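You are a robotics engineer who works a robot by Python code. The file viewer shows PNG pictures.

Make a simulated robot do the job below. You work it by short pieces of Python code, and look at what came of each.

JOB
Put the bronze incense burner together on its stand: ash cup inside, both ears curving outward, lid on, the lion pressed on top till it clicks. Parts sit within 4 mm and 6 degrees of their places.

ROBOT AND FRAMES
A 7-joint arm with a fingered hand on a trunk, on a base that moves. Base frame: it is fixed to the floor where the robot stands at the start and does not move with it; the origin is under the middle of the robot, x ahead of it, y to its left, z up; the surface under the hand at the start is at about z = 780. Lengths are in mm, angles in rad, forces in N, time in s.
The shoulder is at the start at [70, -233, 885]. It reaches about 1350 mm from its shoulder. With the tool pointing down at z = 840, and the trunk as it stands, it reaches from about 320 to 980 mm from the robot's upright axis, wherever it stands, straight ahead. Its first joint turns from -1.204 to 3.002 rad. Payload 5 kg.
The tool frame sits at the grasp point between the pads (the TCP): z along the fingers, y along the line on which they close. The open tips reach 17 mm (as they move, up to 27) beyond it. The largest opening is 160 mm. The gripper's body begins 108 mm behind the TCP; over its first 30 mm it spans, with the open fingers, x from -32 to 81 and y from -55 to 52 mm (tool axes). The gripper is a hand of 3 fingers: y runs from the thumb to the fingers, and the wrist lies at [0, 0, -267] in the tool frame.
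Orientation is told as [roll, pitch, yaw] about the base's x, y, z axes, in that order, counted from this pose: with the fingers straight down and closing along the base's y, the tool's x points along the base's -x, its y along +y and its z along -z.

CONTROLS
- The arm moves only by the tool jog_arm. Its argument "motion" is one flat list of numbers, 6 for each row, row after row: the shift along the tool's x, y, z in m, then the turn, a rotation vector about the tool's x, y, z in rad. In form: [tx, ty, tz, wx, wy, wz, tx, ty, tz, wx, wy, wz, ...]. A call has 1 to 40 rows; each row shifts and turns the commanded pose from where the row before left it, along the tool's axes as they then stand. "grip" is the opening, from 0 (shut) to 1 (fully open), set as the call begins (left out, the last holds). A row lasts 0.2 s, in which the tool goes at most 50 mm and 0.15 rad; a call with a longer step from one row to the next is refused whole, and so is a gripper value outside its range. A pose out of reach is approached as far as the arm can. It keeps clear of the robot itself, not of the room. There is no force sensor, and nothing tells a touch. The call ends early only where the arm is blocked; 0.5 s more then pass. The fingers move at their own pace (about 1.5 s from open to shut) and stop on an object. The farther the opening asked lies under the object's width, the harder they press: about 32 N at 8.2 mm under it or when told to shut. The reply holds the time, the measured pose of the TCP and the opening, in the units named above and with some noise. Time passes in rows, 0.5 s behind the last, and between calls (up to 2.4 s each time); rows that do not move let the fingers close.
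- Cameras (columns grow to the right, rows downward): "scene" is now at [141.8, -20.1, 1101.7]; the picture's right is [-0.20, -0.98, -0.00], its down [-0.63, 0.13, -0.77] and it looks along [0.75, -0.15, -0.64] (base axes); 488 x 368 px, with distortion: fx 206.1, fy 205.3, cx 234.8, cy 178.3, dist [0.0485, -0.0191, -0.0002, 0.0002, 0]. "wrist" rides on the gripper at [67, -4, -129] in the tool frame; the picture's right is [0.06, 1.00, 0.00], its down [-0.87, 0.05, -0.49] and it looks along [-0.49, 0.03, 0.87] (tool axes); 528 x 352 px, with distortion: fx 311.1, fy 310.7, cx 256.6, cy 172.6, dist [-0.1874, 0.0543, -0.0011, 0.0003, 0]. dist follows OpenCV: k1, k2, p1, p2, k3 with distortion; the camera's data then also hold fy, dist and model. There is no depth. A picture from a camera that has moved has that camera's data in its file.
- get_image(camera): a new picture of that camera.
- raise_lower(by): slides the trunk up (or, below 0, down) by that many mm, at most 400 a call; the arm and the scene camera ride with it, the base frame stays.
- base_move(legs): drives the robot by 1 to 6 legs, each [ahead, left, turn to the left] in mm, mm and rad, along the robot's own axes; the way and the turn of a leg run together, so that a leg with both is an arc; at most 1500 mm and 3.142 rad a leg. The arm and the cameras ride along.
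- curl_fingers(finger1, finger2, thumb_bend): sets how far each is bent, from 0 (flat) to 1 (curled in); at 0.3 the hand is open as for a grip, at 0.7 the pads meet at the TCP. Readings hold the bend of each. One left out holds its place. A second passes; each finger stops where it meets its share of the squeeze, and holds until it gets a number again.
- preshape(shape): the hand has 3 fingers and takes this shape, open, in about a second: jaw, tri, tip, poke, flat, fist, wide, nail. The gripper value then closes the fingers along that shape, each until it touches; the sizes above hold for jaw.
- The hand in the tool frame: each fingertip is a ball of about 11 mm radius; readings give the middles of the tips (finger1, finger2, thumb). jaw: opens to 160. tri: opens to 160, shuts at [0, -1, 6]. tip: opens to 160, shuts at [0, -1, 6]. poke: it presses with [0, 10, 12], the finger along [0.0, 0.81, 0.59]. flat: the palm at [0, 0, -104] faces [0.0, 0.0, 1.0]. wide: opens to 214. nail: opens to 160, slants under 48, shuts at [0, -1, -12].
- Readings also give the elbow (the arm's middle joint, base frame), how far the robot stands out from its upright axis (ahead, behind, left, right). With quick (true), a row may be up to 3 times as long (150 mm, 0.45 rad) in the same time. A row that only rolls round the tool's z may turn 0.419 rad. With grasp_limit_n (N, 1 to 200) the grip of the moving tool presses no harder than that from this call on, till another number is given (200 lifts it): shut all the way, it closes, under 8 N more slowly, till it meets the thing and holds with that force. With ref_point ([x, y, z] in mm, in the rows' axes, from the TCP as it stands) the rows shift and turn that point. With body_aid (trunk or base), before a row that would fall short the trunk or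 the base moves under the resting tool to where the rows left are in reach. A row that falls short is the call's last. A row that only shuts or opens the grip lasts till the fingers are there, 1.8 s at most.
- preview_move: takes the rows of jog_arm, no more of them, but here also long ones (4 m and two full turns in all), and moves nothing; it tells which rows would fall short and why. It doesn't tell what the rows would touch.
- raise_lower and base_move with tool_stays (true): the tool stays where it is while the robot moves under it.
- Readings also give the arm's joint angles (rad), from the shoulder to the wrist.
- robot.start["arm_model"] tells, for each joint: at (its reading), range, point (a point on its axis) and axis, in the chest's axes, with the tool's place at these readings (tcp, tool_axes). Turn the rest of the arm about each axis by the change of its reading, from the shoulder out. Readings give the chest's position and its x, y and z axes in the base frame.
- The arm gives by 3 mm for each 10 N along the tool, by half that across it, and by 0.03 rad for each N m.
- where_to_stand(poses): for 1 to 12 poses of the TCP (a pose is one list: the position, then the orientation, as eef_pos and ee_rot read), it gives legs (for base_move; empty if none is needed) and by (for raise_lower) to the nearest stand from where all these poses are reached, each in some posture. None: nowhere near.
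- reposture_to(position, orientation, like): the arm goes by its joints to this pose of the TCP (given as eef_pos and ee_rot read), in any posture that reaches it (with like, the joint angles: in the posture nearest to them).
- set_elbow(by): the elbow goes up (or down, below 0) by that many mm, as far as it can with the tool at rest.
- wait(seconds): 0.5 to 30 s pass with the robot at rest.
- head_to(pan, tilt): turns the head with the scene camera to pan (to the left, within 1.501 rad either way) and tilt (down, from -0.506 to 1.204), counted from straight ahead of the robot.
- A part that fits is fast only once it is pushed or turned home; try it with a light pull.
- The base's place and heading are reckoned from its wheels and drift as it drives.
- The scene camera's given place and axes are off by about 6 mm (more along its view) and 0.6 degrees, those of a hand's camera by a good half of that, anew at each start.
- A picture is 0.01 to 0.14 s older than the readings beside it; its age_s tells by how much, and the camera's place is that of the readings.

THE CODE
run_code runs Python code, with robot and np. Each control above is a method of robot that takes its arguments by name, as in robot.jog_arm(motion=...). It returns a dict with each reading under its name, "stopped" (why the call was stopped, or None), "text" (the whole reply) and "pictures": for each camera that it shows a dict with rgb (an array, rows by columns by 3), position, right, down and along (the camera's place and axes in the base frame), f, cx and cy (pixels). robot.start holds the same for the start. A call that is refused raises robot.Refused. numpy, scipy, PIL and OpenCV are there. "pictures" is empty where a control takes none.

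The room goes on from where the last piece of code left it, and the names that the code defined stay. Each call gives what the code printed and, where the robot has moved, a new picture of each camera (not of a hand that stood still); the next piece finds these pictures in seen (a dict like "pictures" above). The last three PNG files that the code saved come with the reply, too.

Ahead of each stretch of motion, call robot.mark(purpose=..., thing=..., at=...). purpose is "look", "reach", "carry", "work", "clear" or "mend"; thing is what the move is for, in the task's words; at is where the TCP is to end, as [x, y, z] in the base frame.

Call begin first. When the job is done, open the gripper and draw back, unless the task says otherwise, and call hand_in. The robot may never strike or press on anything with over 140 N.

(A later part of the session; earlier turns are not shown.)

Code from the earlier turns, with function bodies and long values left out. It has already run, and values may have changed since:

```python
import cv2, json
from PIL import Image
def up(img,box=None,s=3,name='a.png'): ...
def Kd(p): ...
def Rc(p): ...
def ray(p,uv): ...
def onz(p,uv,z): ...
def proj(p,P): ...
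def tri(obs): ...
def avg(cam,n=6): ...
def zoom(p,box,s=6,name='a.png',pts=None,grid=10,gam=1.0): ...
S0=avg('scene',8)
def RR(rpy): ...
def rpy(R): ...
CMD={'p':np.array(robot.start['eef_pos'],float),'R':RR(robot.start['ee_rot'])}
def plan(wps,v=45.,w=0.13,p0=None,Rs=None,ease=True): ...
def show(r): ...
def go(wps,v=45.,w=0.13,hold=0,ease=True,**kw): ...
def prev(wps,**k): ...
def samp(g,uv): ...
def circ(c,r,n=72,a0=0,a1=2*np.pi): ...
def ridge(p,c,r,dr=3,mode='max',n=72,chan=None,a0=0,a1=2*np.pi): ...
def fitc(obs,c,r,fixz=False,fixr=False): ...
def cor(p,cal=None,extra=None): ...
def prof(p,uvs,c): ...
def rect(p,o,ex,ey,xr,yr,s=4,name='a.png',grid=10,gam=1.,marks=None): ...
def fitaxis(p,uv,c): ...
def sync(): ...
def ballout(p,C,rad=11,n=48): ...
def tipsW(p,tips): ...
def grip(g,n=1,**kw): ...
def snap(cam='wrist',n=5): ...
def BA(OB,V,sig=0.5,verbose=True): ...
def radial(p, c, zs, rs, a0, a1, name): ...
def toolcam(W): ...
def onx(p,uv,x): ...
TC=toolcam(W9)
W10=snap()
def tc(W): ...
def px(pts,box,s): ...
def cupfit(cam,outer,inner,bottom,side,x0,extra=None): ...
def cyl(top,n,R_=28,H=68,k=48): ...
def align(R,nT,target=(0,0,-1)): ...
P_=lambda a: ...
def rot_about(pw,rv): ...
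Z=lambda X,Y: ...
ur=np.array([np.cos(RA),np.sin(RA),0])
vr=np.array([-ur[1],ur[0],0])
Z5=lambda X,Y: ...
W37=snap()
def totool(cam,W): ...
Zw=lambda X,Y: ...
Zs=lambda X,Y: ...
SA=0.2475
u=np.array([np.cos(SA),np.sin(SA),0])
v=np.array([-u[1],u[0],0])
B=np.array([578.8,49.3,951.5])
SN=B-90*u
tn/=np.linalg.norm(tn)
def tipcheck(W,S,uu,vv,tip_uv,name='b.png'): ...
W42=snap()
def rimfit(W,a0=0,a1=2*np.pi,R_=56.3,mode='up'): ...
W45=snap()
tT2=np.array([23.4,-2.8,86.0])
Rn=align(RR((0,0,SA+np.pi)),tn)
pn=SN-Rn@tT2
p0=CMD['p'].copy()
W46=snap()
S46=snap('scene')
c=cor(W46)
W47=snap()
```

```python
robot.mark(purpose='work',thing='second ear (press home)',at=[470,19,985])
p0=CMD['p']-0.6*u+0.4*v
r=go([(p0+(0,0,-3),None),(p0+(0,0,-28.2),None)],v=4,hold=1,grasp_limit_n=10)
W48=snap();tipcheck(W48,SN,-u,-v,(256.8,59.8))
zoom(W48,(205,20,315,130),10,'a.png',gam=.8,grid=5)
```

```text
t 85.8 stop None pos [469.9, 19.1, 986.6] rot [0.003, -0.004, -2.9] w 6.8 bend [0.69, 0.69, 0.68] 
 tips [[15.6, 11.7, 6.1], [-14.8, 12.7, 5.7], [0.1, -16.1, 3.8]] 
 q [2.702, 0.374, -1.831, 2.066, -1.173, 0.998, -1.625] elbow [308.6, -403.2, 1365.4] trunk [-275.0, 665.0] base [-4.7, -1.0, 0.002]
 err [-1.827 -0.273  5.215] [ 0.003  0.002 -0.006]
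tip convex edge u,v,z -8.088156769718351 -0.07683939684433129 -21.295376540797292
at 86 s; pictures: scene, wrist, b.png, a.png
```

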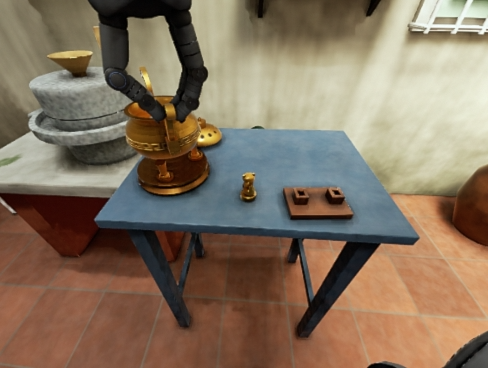

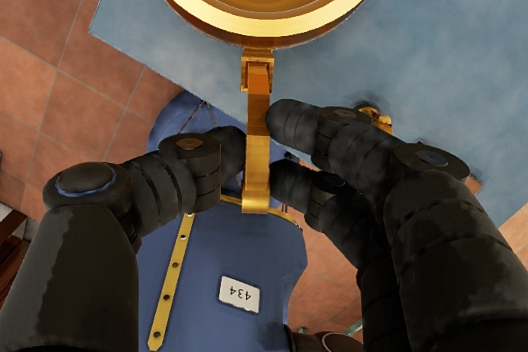

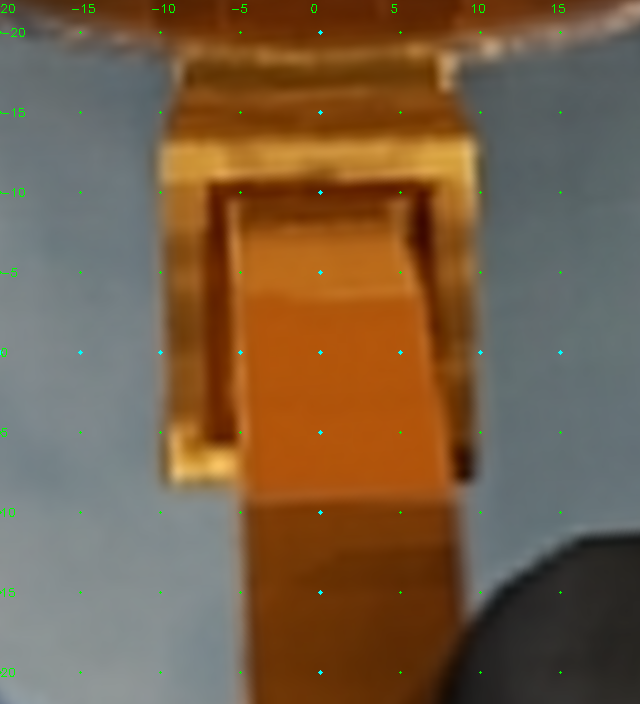

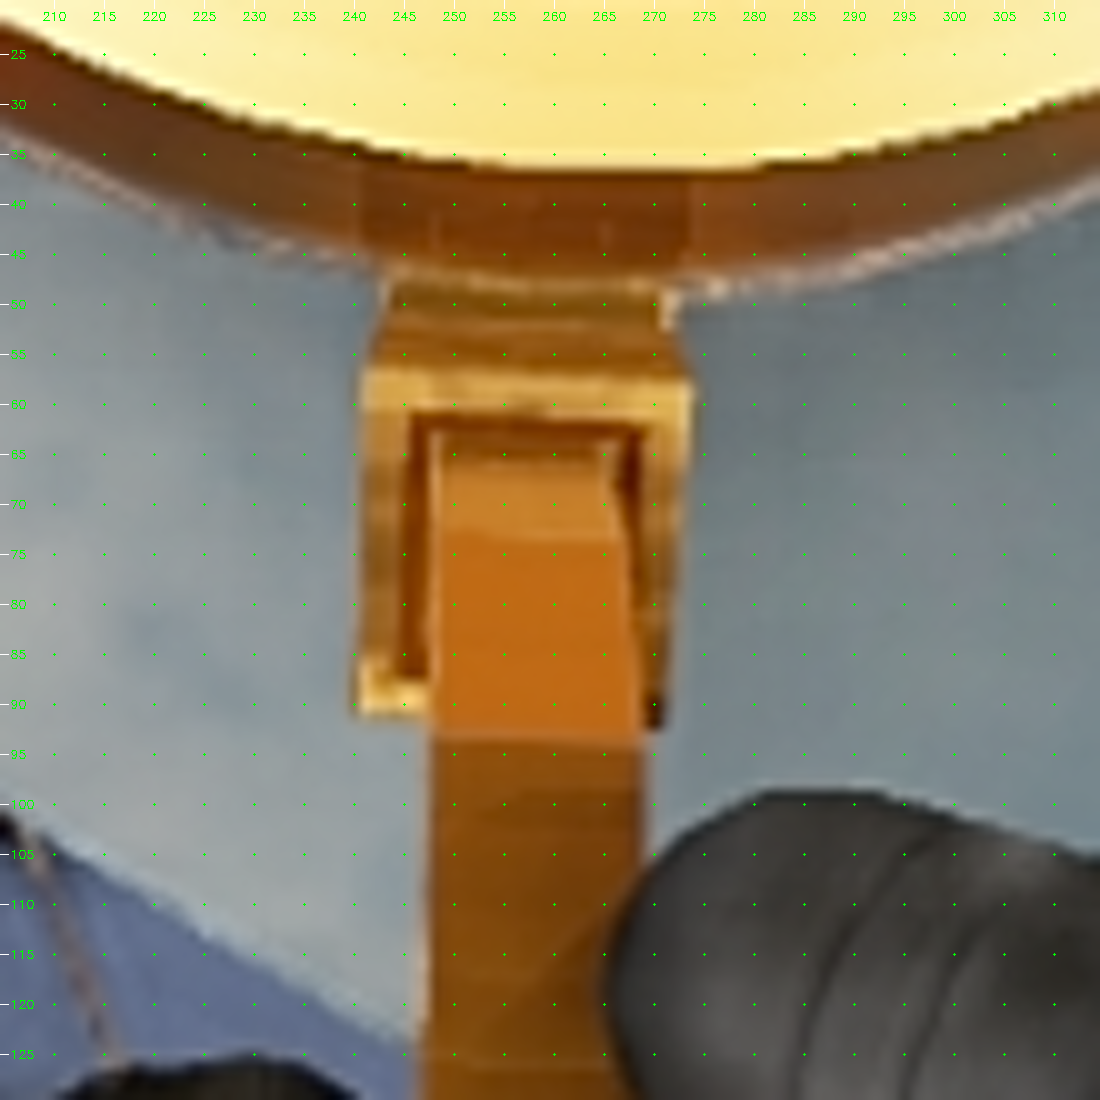

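```python
robot.mark(purpose='clear',thing='second ear',at=[470,19,1032])
r=grip(0.24)
r=go([(CMD['p']+(0,0,50),None)],v=25)
W49=snap();S49=snap('scene');c=cor(W49)
zoom(S49,(120,50,225,200),7,'b.png',gam=.8,grid=10)
c42=cor(W42);L0=np.array([739.5,-32.6,841.4])
a=rect(c42,L0,(0,1,0),(1,0,0),(-30,30),(-30,30),10,None,grid=5)
b=rect(cor(W10),L0,(0,1,0),(1,0,0),(-30,30),(-30,30),10,None,grid=5)
Image.fromarray(np.hstack([a,b])).save('a.png')
cs=cor(S0);d=L0[:2]-cs['position'][:2];d/=np.linalg.norm(d)
_=rect(cs,L0,(d[1],-d[0],0),(0,0,-1),(-80,80),(-25,105),7,'c.png',gam=.8)
```

```text
t 87.2 stop None pos [470.1, 19.6, 983.3] rot [0.005, -0.004, -2.9] w 37.2 bend [0.6, 0.6, 0.61] 
 tips [[14.3, 30.1, 7.2], [-14.7, 30.2, 6.8], [0.1, -30.9, 4.2]] 
 q [2.698, 0.374, -1.831, 2.07, -1.169, 0.995, -1.623] elbow [310.6, -406.9, 1365.4] trunk [-275.0, 665.0] base [-4.7, -1.0, 0.002]
t 88.3 stop None pos [470.1, 20.0, 1033.6] rot [0.003, -0.006, -2.9] w 37.2 bend [0.6, 0.6, 0.61] 
 tips [[14.3, 30.1, 7.2], [-14.7, 30.2, 6.8], [0.1, -30.9, 4.2]] 
 q [2.761, 0.353, -1.85, 1.986, -1.234, 1.079, -1.726] elbow [280.6, -391.9, 1383.2] trunk [-275.0, 665.0] base [-4.7, -1.0, 0.002]
 err [-1.627  0.627  2.215] [ 0.002  0.004 -0.006]
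at 88 s; pictures: scene, wrist, b.png, a.png, c.png
```

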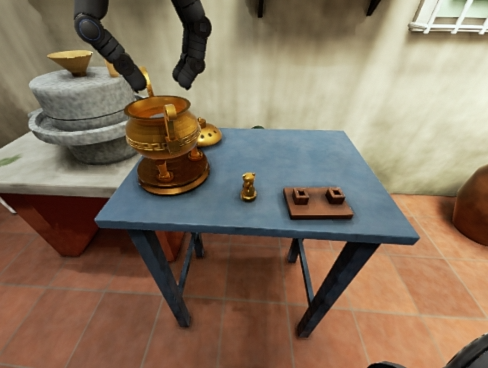

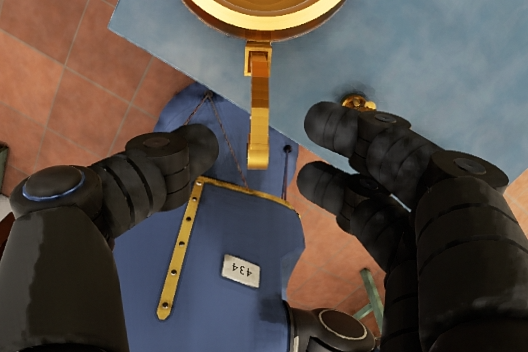

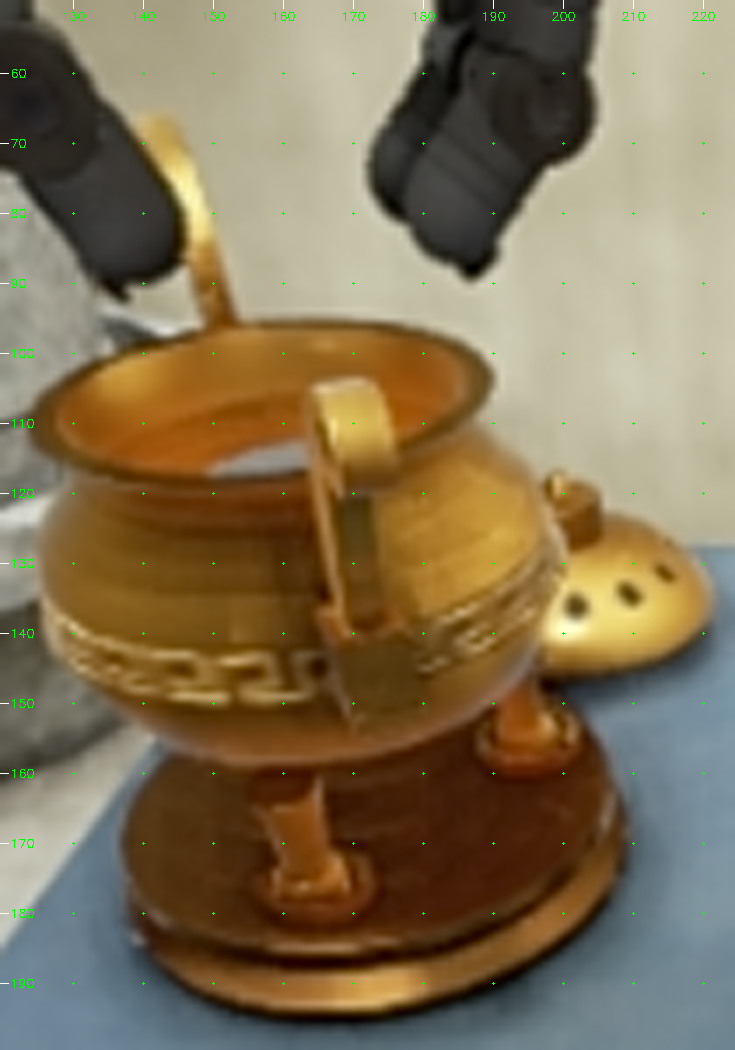

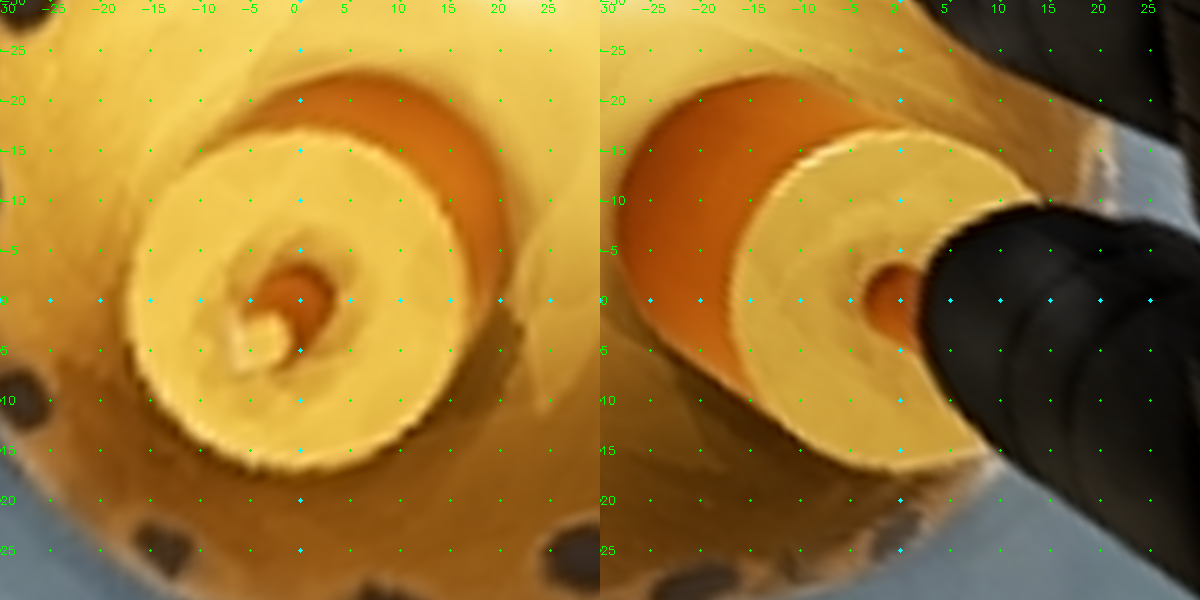

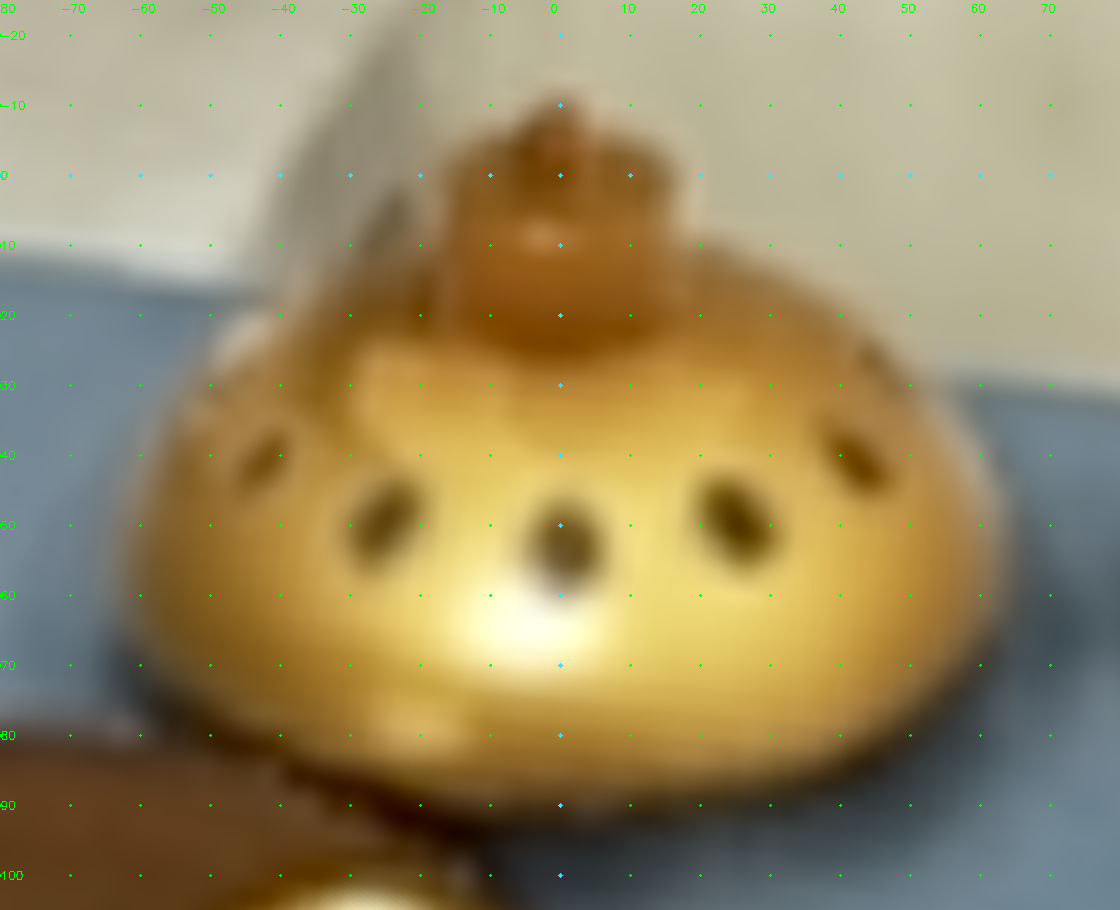

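```python
YL=SA+np.pi
gl=np.array([740.5,-32.4,841.0])
prev([((600,-35,1028),(0,0,YL)),((700,-52,975),None),(gl+(0,0,36),None),(gl,None),(gl+(0,-15,200),None),((B[0],B[1],1050),None),((B[0],B[1],1005),None)])
robot.mark(purpose='reach',thing='lid',at=[float(x) for x in gl])
r=go([((600,-35,1028),(0,0,YL)),((705,-52,975),None),(gl+(0,-4,62),None),(gl+(0,0,36),None)],v=40,grip=0.36,grasp_limit_n=200,hold=1)
W50=snap();c=cor(W50)
_=rect(c,L0,-v,-u,(-40,40),(-40,40),10,'a.png',grid=5)
_,p_,R_=totool(c,W50);d=p_-L0;print(d@-u,d@-v,d[2]);d=W50['eef']-L0;print(d@-u,d@-v,d[2])
e=ridge(c,L0,17,4,'edge');print(fitc([(c,e)],L0,17,fixz=True))
```

```text
every row is in reach
fingertips at the last pose, as now bent (base frame): [[600.0, 24.0, 1000.0], [571.0, 17.0, 999.0], [571.0, 80.0, 1001.0]]
t 90.9 stop None pos [739.7, -33.6, 879.1] rot [-0.001, -0.003, -2.897] w 56.7 bend [0.55, 0.56, 0.56] 
 tips [[14.9, 38.9, 7.4], [-15.0, 38.8, 7.5], [-0.1, -41.0, 5.0]] 
 q [2.478, 0.265, -2.192, 1.693, -1.148, 0.819, -2.061] elbow [427.2, -349.6, 1307.0] trunk [-275.0, 665.0] base [-4.7, -1.0, 0.002]
 err [-0.8 -1.2  2.1] [ 0.     0.003 -0.003]
-1.6820442813650858 0.48455996165770654 37.77429452074841
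0.051075326963489015 1.0185240846320676 37.700000000000045
(array([741.82 , -32.138, 840.978,  16.713]), np.float64(0.12677761706294))
at 91 s; pictures: scene, wrist, a.png
```

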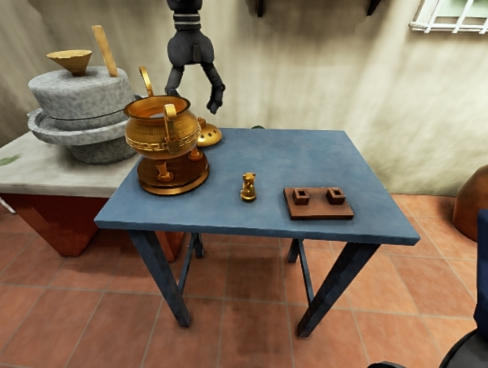

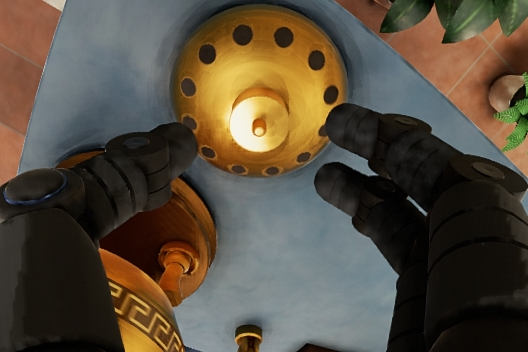

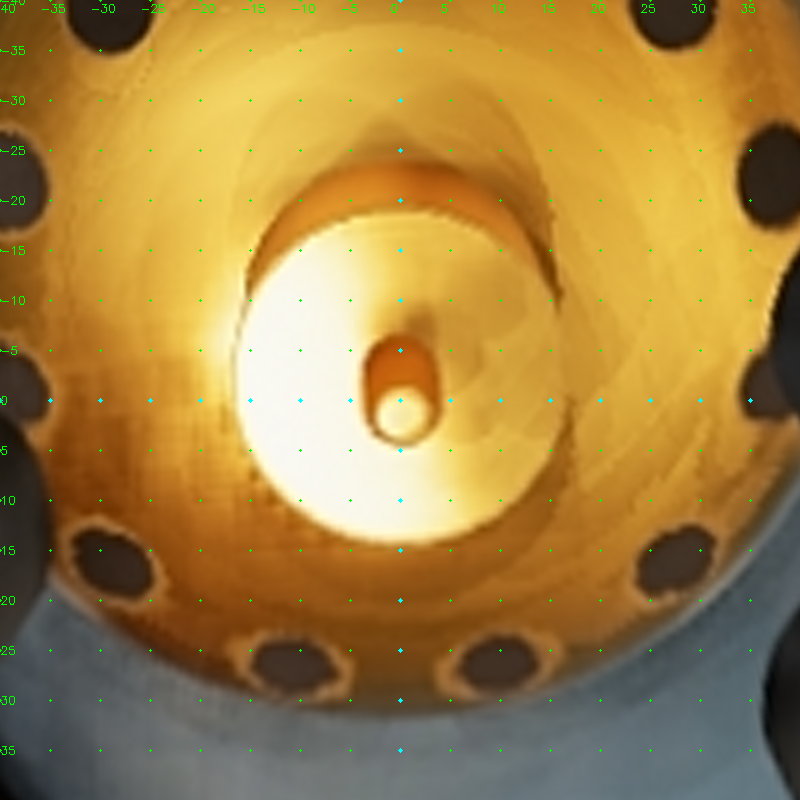

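```python
r=go([(CMD['p']+(0.5,2.6,-12),None),(CMD['p']+(0.5,2.6,-37.6),None)],v=16,hold=1)
r=grip(0.0,grasp_limit_n=25)
W51=snap();S51=snap('scene');c=cor(W51)
zoom(W51,(130,0,390,230),5,'a.png',gam=.8,grid=20)
```

```text
t 92.1 stop None pos [740.1, -29.1, 842.8] rot [-0.001, -0.001, -2.897] w 56.7 bend [0.55, 0.56, 0.56] 
 tips [[14.9, 38.9, 7.4], [-15.0, 38.8, 7.5], [-0.1, -41.0, 5.0]] 
 q [2.435, 0.276, -2.18, 1.726, -1.124, 0.759, -2.019] elbow [441.0, -356.0, 1285.5] trunk [-275.0, 665.0] base [-4.7, -1.0, 0.002]
 err [-0.9  0.7  3.4] [ 0.001  0.001 -0.003]
t 93.9 stop None pos [739.4, -29.6, 841.6] rot [-0.001, -0.001, -2.897] w 24.1 bend [0.65, 0.65, 0.64] 
 tips [[15.1, 21.6, 5.9], [-15.5, 21.1, 5.6], [0.2, -23.8, 3.6]] 
 q [2.435, 0.276, -2.18, 1.73, -1.122, 0.757, -2.018] elbow [441.0, -356.0, 1285.5] trunk [-275.0, 665.0] base [-4.7, -1.0, 0.002]
at 94 s; pictures: scene, wrist, a.png
```

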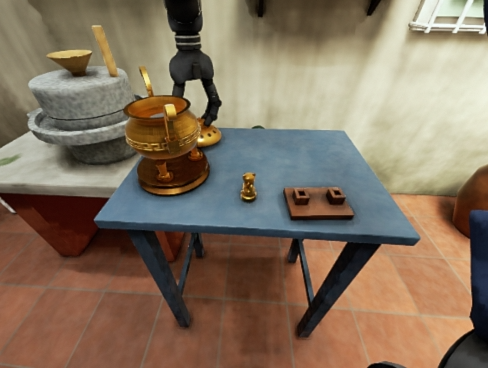

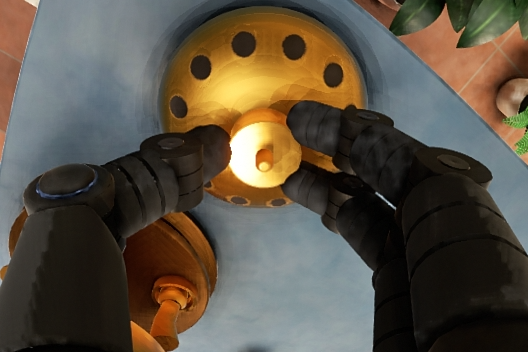

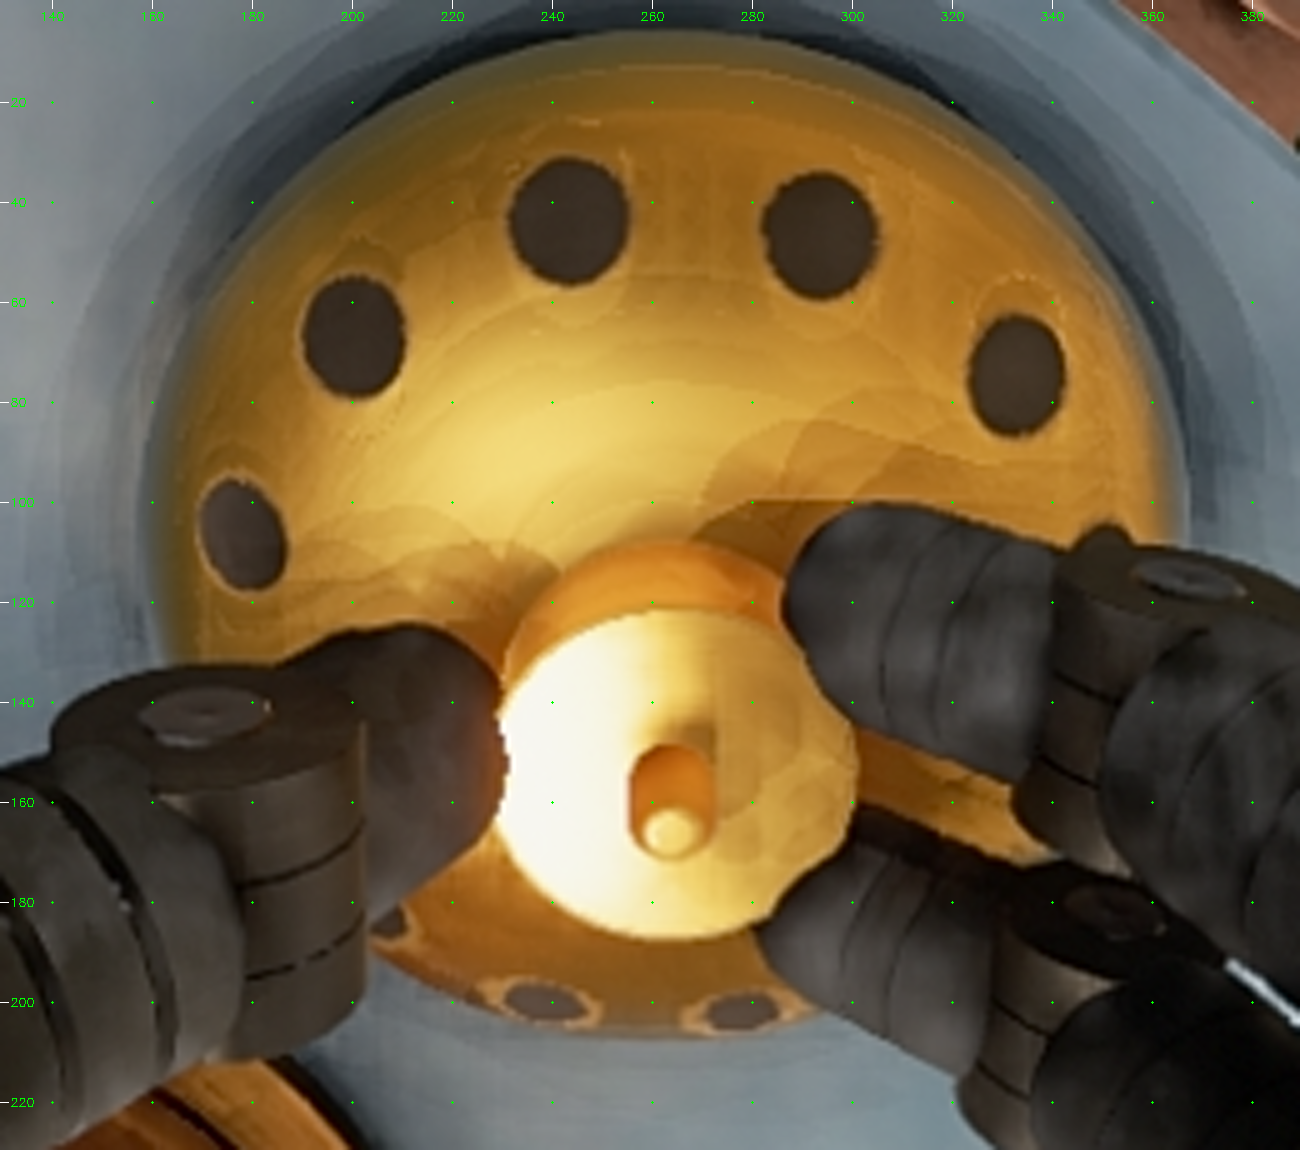

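```python
def lidpose(W):
    t=tc(W);e=ridge(t,(0,2,1),16.8,3,'edge',a0=-0.75,a1=0.75,n=20);e2=ridge(t,(0,2,1),16.8,3,'edge',a0=np.pi-0.7,a1=np.pi+0.7,n=20)
    k=fitc([(t,np.vstack([e,e2]))],(0,2,1),16.8,fixr=True)
    g=cv2.GaussianBlur(W['rgb'].astype(float).mean(2),(0,0),1);out=[]
    for uv in ((243,43.5),(293,46.5),(200,67),(333,74.5),(178,106.5)):
        x0,y0=int(uv[0])-16,int(uv[1])-17;m=(W['rgb'][y0:y0+35,x0:x0+33,0].astype(float)<85);yy,xx=np.nonzero(m);out.append((xx.mean()+x0,yy.mean()+y0))
    return k,np.array(out)
print(lidpose(W51))
robot.mark(purpose='carry',thing='lid',at=[735,-40,870])
r=go([(CMD['p']+(0,0,12),None),(CMD['p']+(-3,-5,30),None)],v=14,hold=1)
W52=snap();print(lidpose(W52))
```

```text
((array([-0.473,  1.965,  0.967, 16.8  ]), np.float64(0.10090657470662734)), array([[243.476,  43.535],
       [293.484,  46.564],
       [200.333,  66.677],
       [332.919,  74.631],
       [172.333, 106.686]]))
t 95.1 stop None pos [735.9, -32.9, 872.5] rot [-0.002, -0.001, -2.897] w 24.3 bend [0.65, 0.65, 0.64] 
 tips [[15.1, 21.6, 5.9], [-15.2, 21.3, 6.5], [-0.4, -23.5, 4.4]] 
 q [2.477, 0.272, -2.19, 1.709, -1.138, 0.806, -2.047] elbow [425.9, -351.5, 1302.1] trunk [-275.0, 665.0] base [-4.7, -1.0, 0.002]
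 err [-2.1  1.9  3.1] [ 0.002  0.001 -0.003]
((array([-0.175,  2.138,  0.336, 16.8  ]), np.float64(0.08840009348763722)), array([[242.647,  43.789],
       [292.703,  46.463],
       [199.448,  67.241],
       [331.782,  74.218],
       [173.1  , 107.674]]))
at 95 s; pictures: scene, wrist
```

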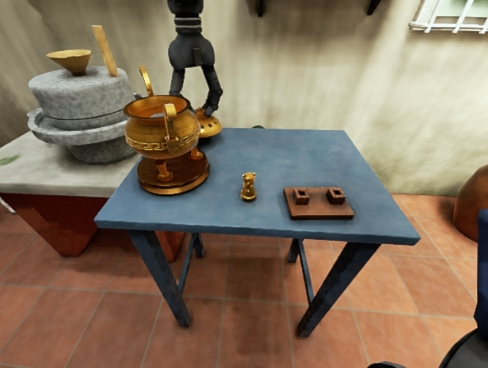

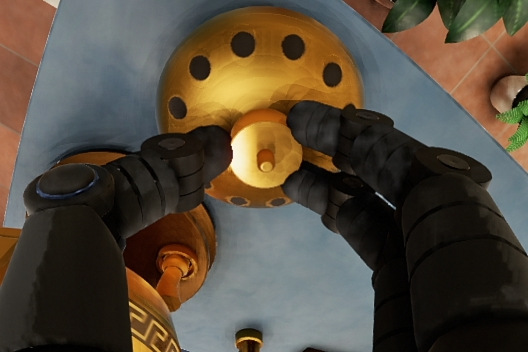

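```python
def lidedge(W,z=54.5):
    t=tc(W);e=ridge(t,(0,2,z),63,5,'down',chan=(1,0,-1),a0=-1.35,a1=1.35,n=50);return fitc([(t,e)],(0,2,z),63,fixz=True),e
for W in (W51,W52): print(lidedge(W)[0])
c50=cor(W50);e=ridge(c50,(741.8,-32.1,786.9),63,5,'down',chan=(1,0,-1),a0=SA-1.35,a1=SA+1.35,n=50);print(fitc([(c50,e)],(741.8,-32.1,786.9),63,fixz=True))
Bt=np.array([579.6,49.5,951.5])
RL=RR((0,0,YL));pl=Bt+(0,0,55)-RL@np.array([0.8,1.6,0.5]);print(pl)
robot.mark(purpose='carry',thing='lid',at=[float(x) for x in pl])
r=go([((690,-85,965),RL),(pl-150*v+(8,0,24),None),(pl-60*v+(0,0,28),None),(pl+(0,0,20),None)],v=30,hold=1)
W53=snap();S53=snap('scene');c=cor(W53);print(lidpose(W53),lidedge(W53)[0])
zoom(W53,(100,0,430,260),4,'a.png',gam=.8,grid=20)
zoom(S53,(110,40,210,140),11,'b.png',gam=.8,grid=10)
```

```text
(array([ 2.557,  1.807, 53.851, 60.554]), np.float64(0.19480475648677853))
(array([ 1.534,  1.332, 54.501, 61.867]), np.float64(0.23048819290153943))
(array([744.842, -31.587, 786.9  ,  60.501]), np.float64(0.3020977864446337))
[ 578.432   50.855 1007.   ]
t 98.5 stop None pos [579.1, 51.9, 1028.5] rot [-0.001, -0.001, -2.897] w 24.3 bend [0.65, 0.65, 0.64] 
 tips [[15.1, 21.6, 5.9], [-15.2, 21.3, 6.5], [-0.4, -23.5, 4.4]] 
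 q [2.697, 0.229, -1.981, 1.77, -1.255, 1.042, -1.909] elbow [323.3, -328.6, 1380.4] trunk [-275.0, 665.0] base [-4.7, -1.0, 0.002]
 err [0.668 1.045 1.5  ] [ 0.001  0.001 -0.003]
((array([-0.361,  2.361,  0.63 , 16.8  ]), np.float64(0.15867987281974116)), array([[242.707,  43.807],
       [292.645,  46.555],
       [199.442,  67.372],
       [331.798,  74.079],
       [176.588, 108.519]])) (array([-2.366,  0.233, 54.791, 64.661]), np.float64(1.2568003121045948))
at 98 s; pictures: scene, wrist, a.png, b.png
```

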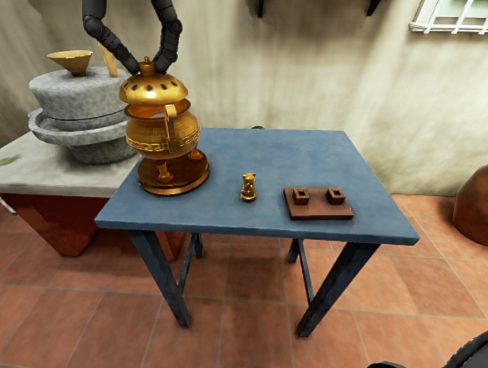

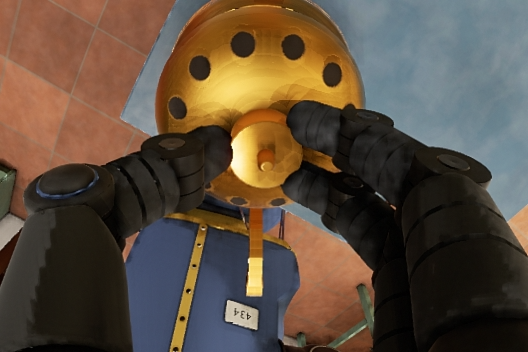

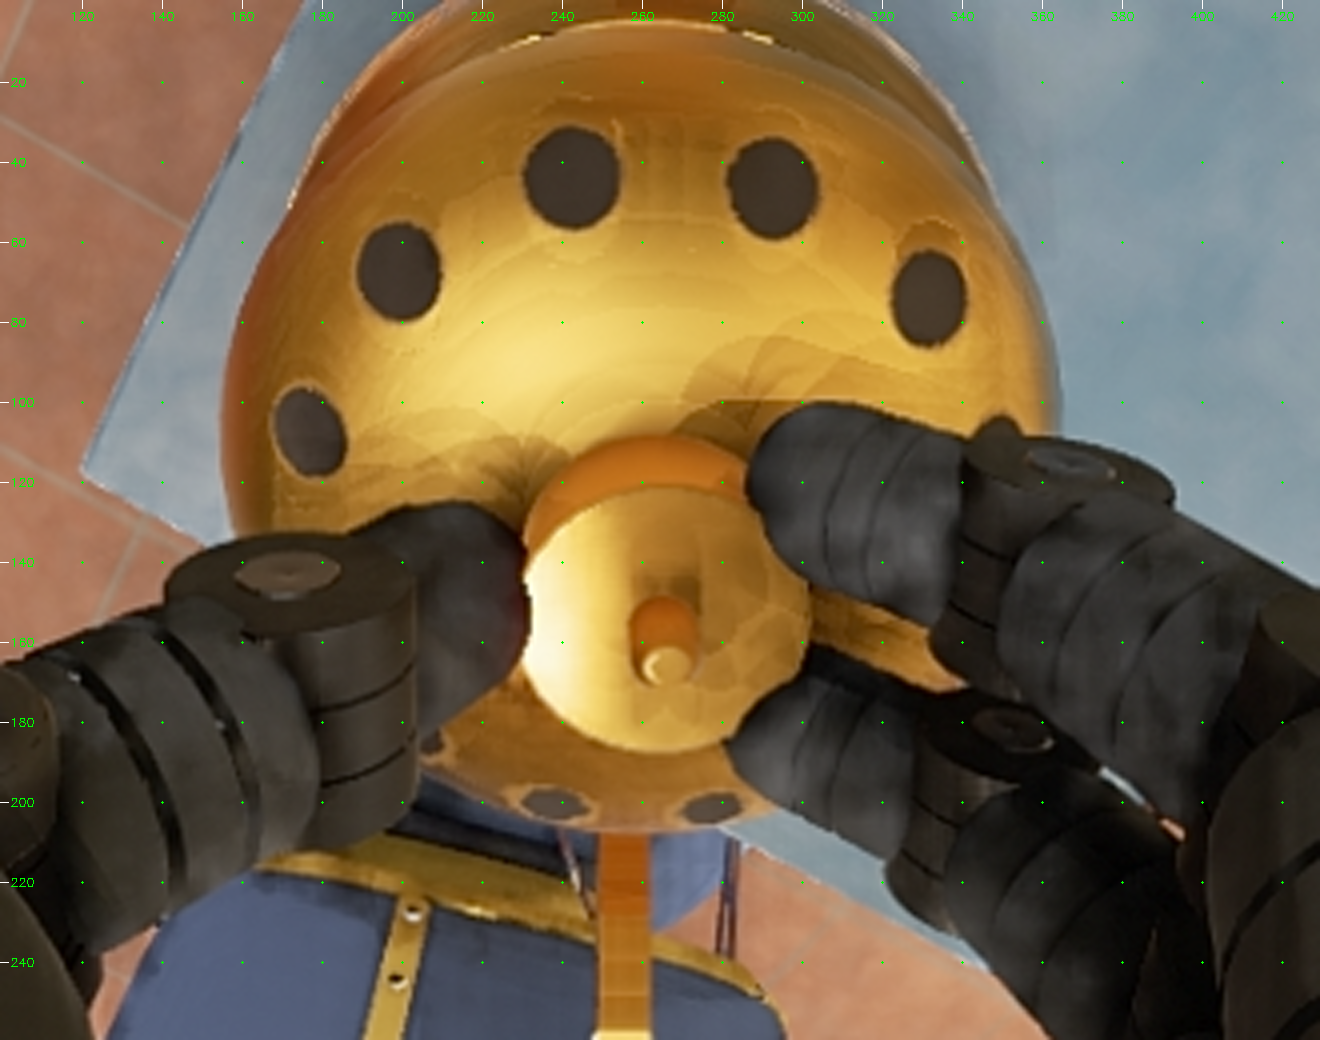

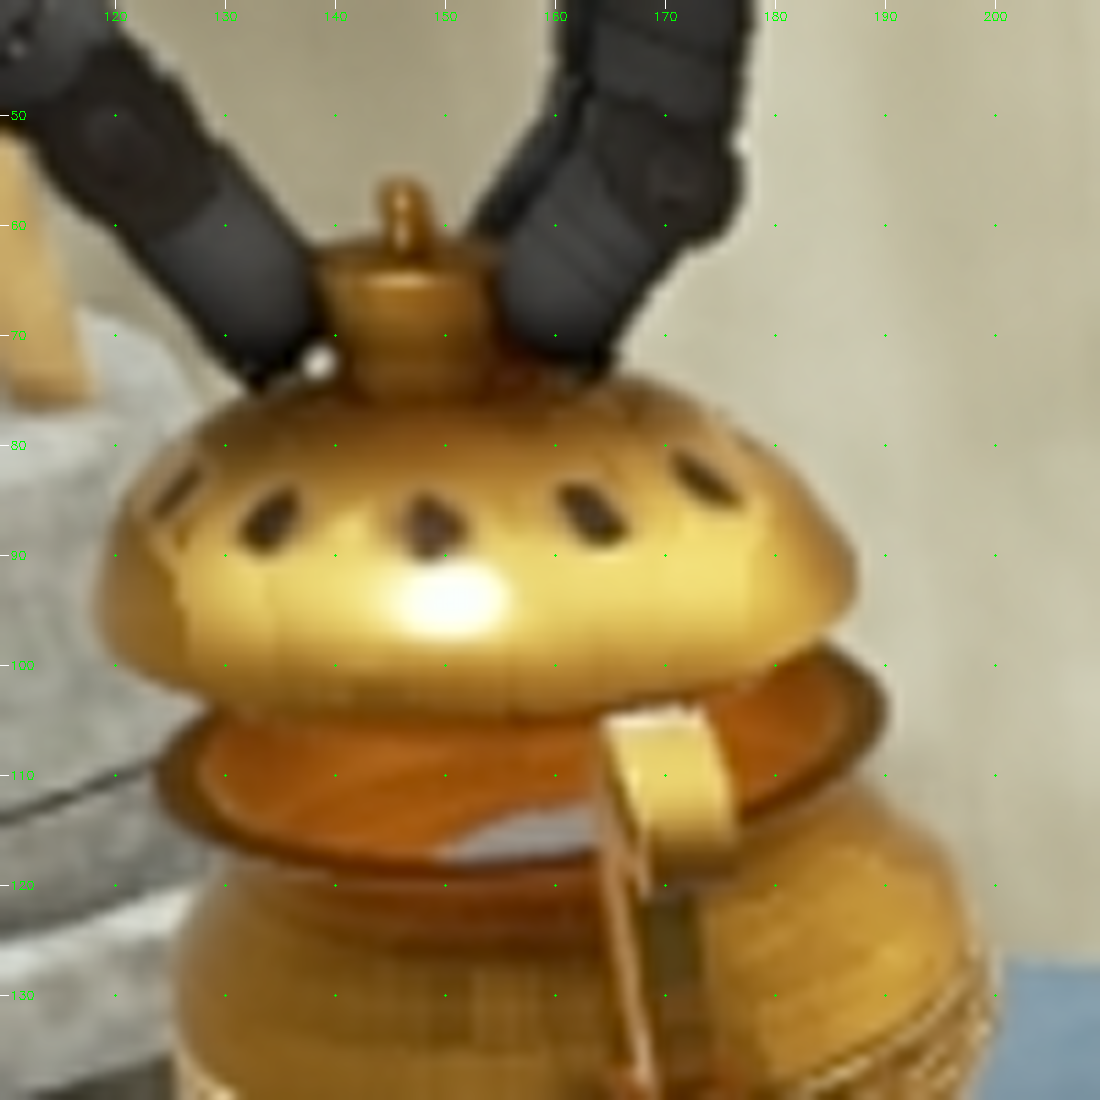

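```python
cs=cor(S53);d=Bt[:2]-cs['position'][:2];d/=np.linalg.norm(d)
_=rect(cs,Bt,(d[1],-d[0],0),(0,0,-1),(-80,80),(-95,35),7,'b.png',gam=.8)
zoom(W53,(215,0,315,30),12,'a.png',gam=1,grid=5)
print('lid edge',onz(TC,[(263,6.8),(155.3,106),(364.3,103)],55.),'\nrim edge',onz(TC,[(262,4.0)],77.))
print('lid edge at rest',onz(TC,[(263,6.0),(157.3,106),(367,100)],55.))
e=ridge(cor(W49),B,64.7,4,'down',chan=(0,1,0),a0=np.pi-.6,a1=np.pi+1.1);print(fitc([(cor(W49),e)],B,64.7,fixz=True,fixr=True))
```

```text
lid edge [[ 62.311  -2.212  55.   ]
 [  3.021 -63.95   55.   ]
 [ 13.156  63.482  55.   ]] 
rim edge [63.895 -2.477 77.   ]
lid edge at rest [[ 62.726  -2.241  55.   ]
 [  3.069 -62.683  55.   ]
 [ 15.188  64.791  55.   ]]
(array([581.352,  50.952, 951.5  ,  64.7  ]), np.float64(0.048567007191316236))
at 98 s; pictures: b.png, a.png
```

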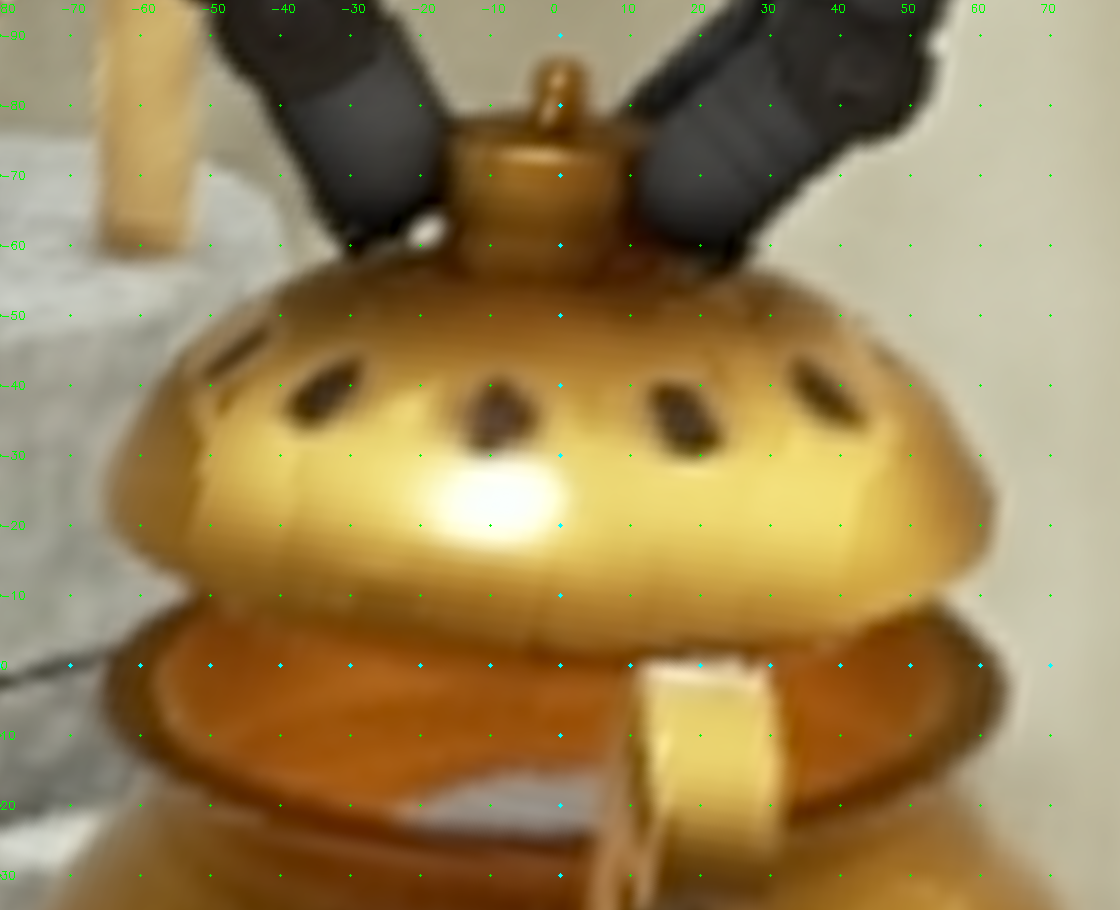

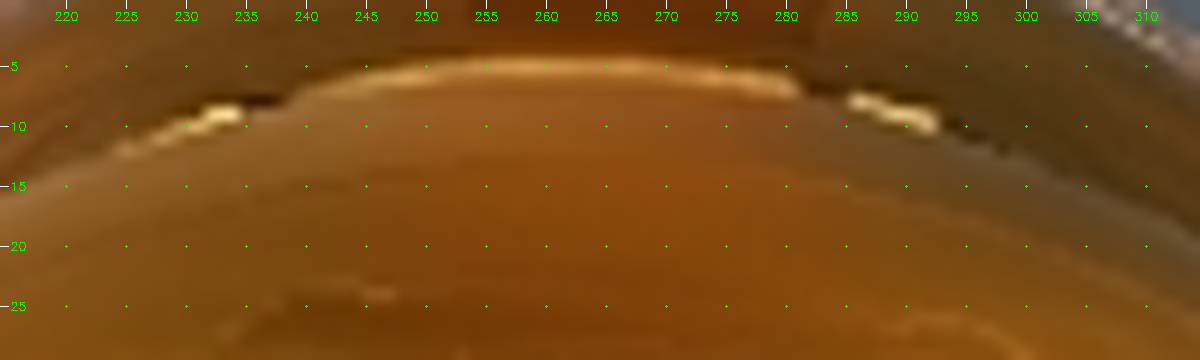

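```python
p0=CMD['p']-0.8*v+0.3*u
r=go([(p0+(0,0,-6),None),(p0+(0,0,-24.5),None)],v=5,hold=1)
W54=snap();S54=snap('scene');print(lidpose(W54))
cs=cor(S54);_=rect(cs,Bt,(d[1],-d[0],0),(0,0,-1),(-80,80),(-85,45),7,'b.png',gam=.8)
```

```text
t 100.1 stop None pos [577.8, 51.1, 1004.5] rot [0.001, -0.001, -2.897] w 24.4 bend [0.65, 0.65, 0.63] 
 tips [[15.1, 21.6, 5.9], [-15.0, 21.0, 6.1], [-0.4, -23.5, 4.4]] 
 q [2.67, 0.243, -1.972, 1.812, -1.222, 1.002, -1.857] elbow [333.2, -333.9, 1373.9] trunk [-275.0, 665.0] base [-4.7, -1.0, 0.002]
 err [-1.119  0.947  2.   ] [-0.001  0.001 -0.003]
((array([-0.952,  2.136,  1.527, 16.8  ]), np.float64(0.06975271373231884)), array([[243.635,  43.816],
       [293.651,  46.721],
       [200.432,  67.128],
       [332.969,  74.607],
       [177.8  , 107.677]]))
at 100 s; pictures: scene, wrist, b.png
```

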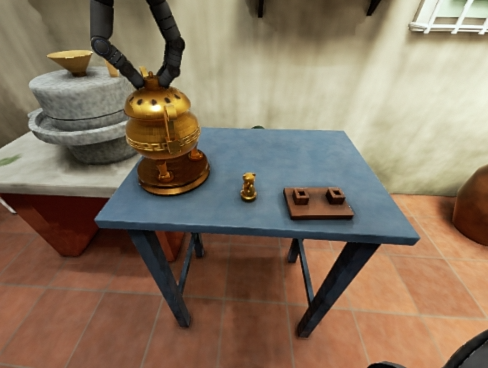

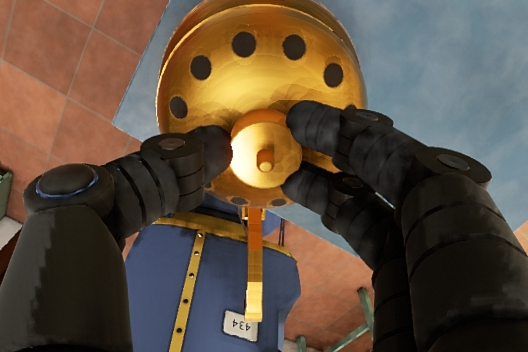

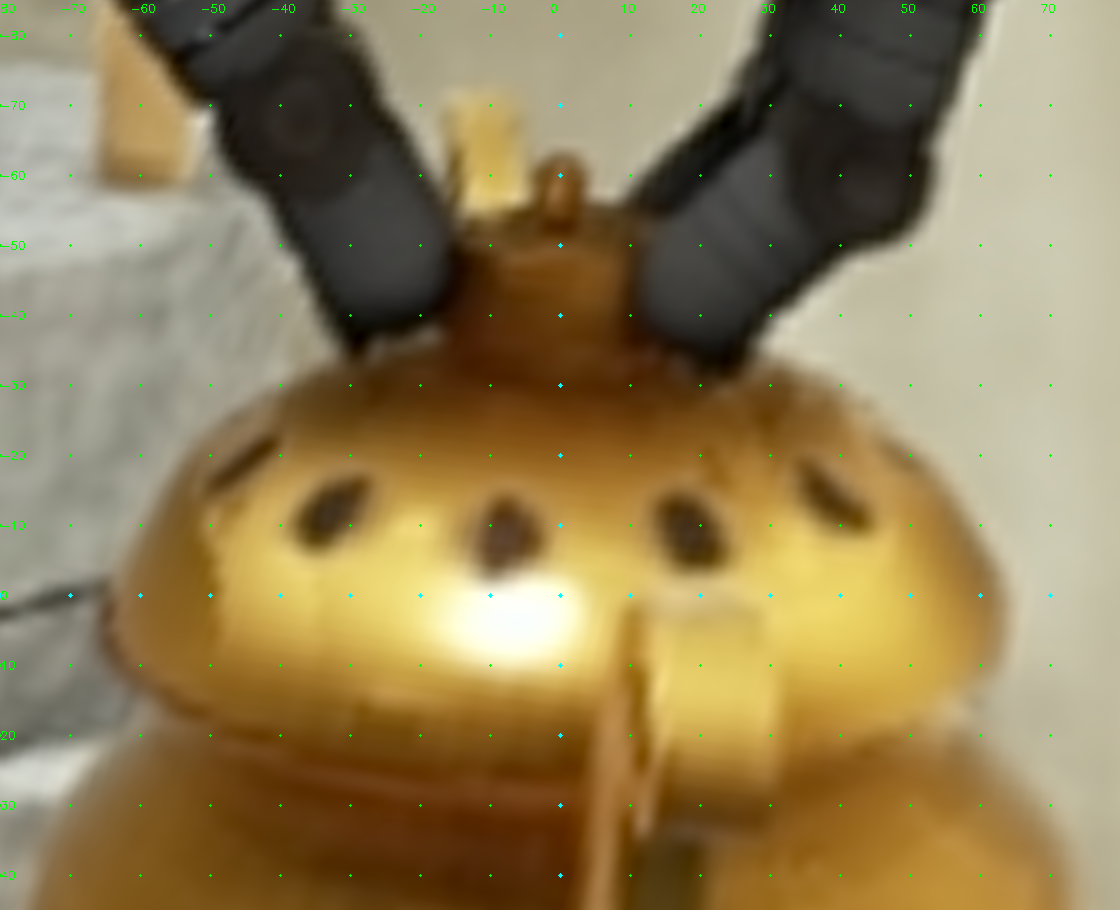

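```python
robot.mark(purpose='work',thing='lid (press home)',at=[578,51,1003])
r=go([(CMD['p']+(0,0,-3),None)],v=3,hold=1)
W55=snap();print(lidpose(W55))
robot.mark(purpose='clear',thing='lid',at=[578,51,1050])
r=grip(0.36)
r=go([(CMD['p']+(0,0,50),None)],v=25)
W56=snap();S56=snap('scene');c=cor(W56)
K0=np.array([579.6,49.5,1004.5])
e=ridge(c,K0,17,4,'edge');print('knob',fitc([(c,e)],K0,16.8,fixr=True),fitc([(c,e)],K0,16.8,fixz=True))
zoom(W56,(140,0,380,240),5,'a.png',gam=.9,grid=20,pts=e)
def crop(W,box,s,gam=.7):
    zoom(W,box,s,'t.png',gam=gam,grid=10);return np.array(Image.open('t.png'))
Image.fromarray(np.hstack([crop(W45,(435,90,528,183),7),crop(W37,(360,78,453,171),7)])).save('b.png')
zoom(S56,(230,162,268,210),20,'c.png',gam=.7,grid=5)
import os;os.remove('t.png')
```

```text
t 100.6 stop None pos [579.7, 50.8, 1004.7] rot [0.002, 0.001, -2.898] w 25.1 bend [0.65, 0.65, 0.63] 
 tips [[15.1, 21.6, 5.9], [-15.0, 21.0, 6.1], [-0.5, -24.0, 3.6]] 
 q [2.669, 0.244, -1.97, 1.813, -1.22, 0.998, -1.855] elbow [335.0, -336.8, 1370.0] trunk [-275.0, 665.0] base [-4.7, -1.0, 0.002]
 err [0.781 0.647 5.2  ] [-0.002 -0.001 -0.004]
((array([-0.862,  1.687,  1.013, 16.8  ]), np.float64(0.07977789833926607)), array([[242.726,  43.946],
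       [292.883,  46.682],
       [199.623,  67.336],
       [332.531,  74.778],
       [177.455, 107.688]]))
t 102.0 stop None pos [578.0, 50.2, 1001.9] rot [0.001, 0.0, -2.898] w 59.0 bend [0.55, 0.55, 0.55] 
 tips [[15.8, 40.0, 5.6], [-14.9, 40.0, 5.6], [0.1, -40.1, 2.9]] 
 q [2.665, 0.246, -1.969, 1.817, -1.216, 0.995, -1.85] elbow [336.7, -334.7, 1370.7] trunk [-275.0, 665.0] base [-4.7, -1.0, 0.002]
t 103.0 stop None pos [578.3, 49.2, 1052.3] rot [-0.002, -0.002, -2.895] w 58.5 bend [0.55, 0.56, 0.55] 
 tips [[15.8, 40.0, 5.6], [-14.9, 40.0, 5.6], [0.1, -40.1, 2.9]] 
 q [2.731, 0.213, -2.007, 1.731, -1.274, 1.086, -1.962] elbow [307.5, -317.8, 1389.0] trunk [-275.0, 665.0] base [-4.7, -1.0, 0.002]
 err [-0.619 -0.953  2.8  ] [ 0.001  0.002 -0.001]
knob (array([ 581.079,   49.925, 1006.156,   16.8  ]), np.float64(0.21689913039604392)) (array([ 580.515,   49.728, 1004.233,   16.95 ]), np.float64(0.2262741817041256))
at 103 s; pictures: scene, wrist, a.png, b.png, c.png
```

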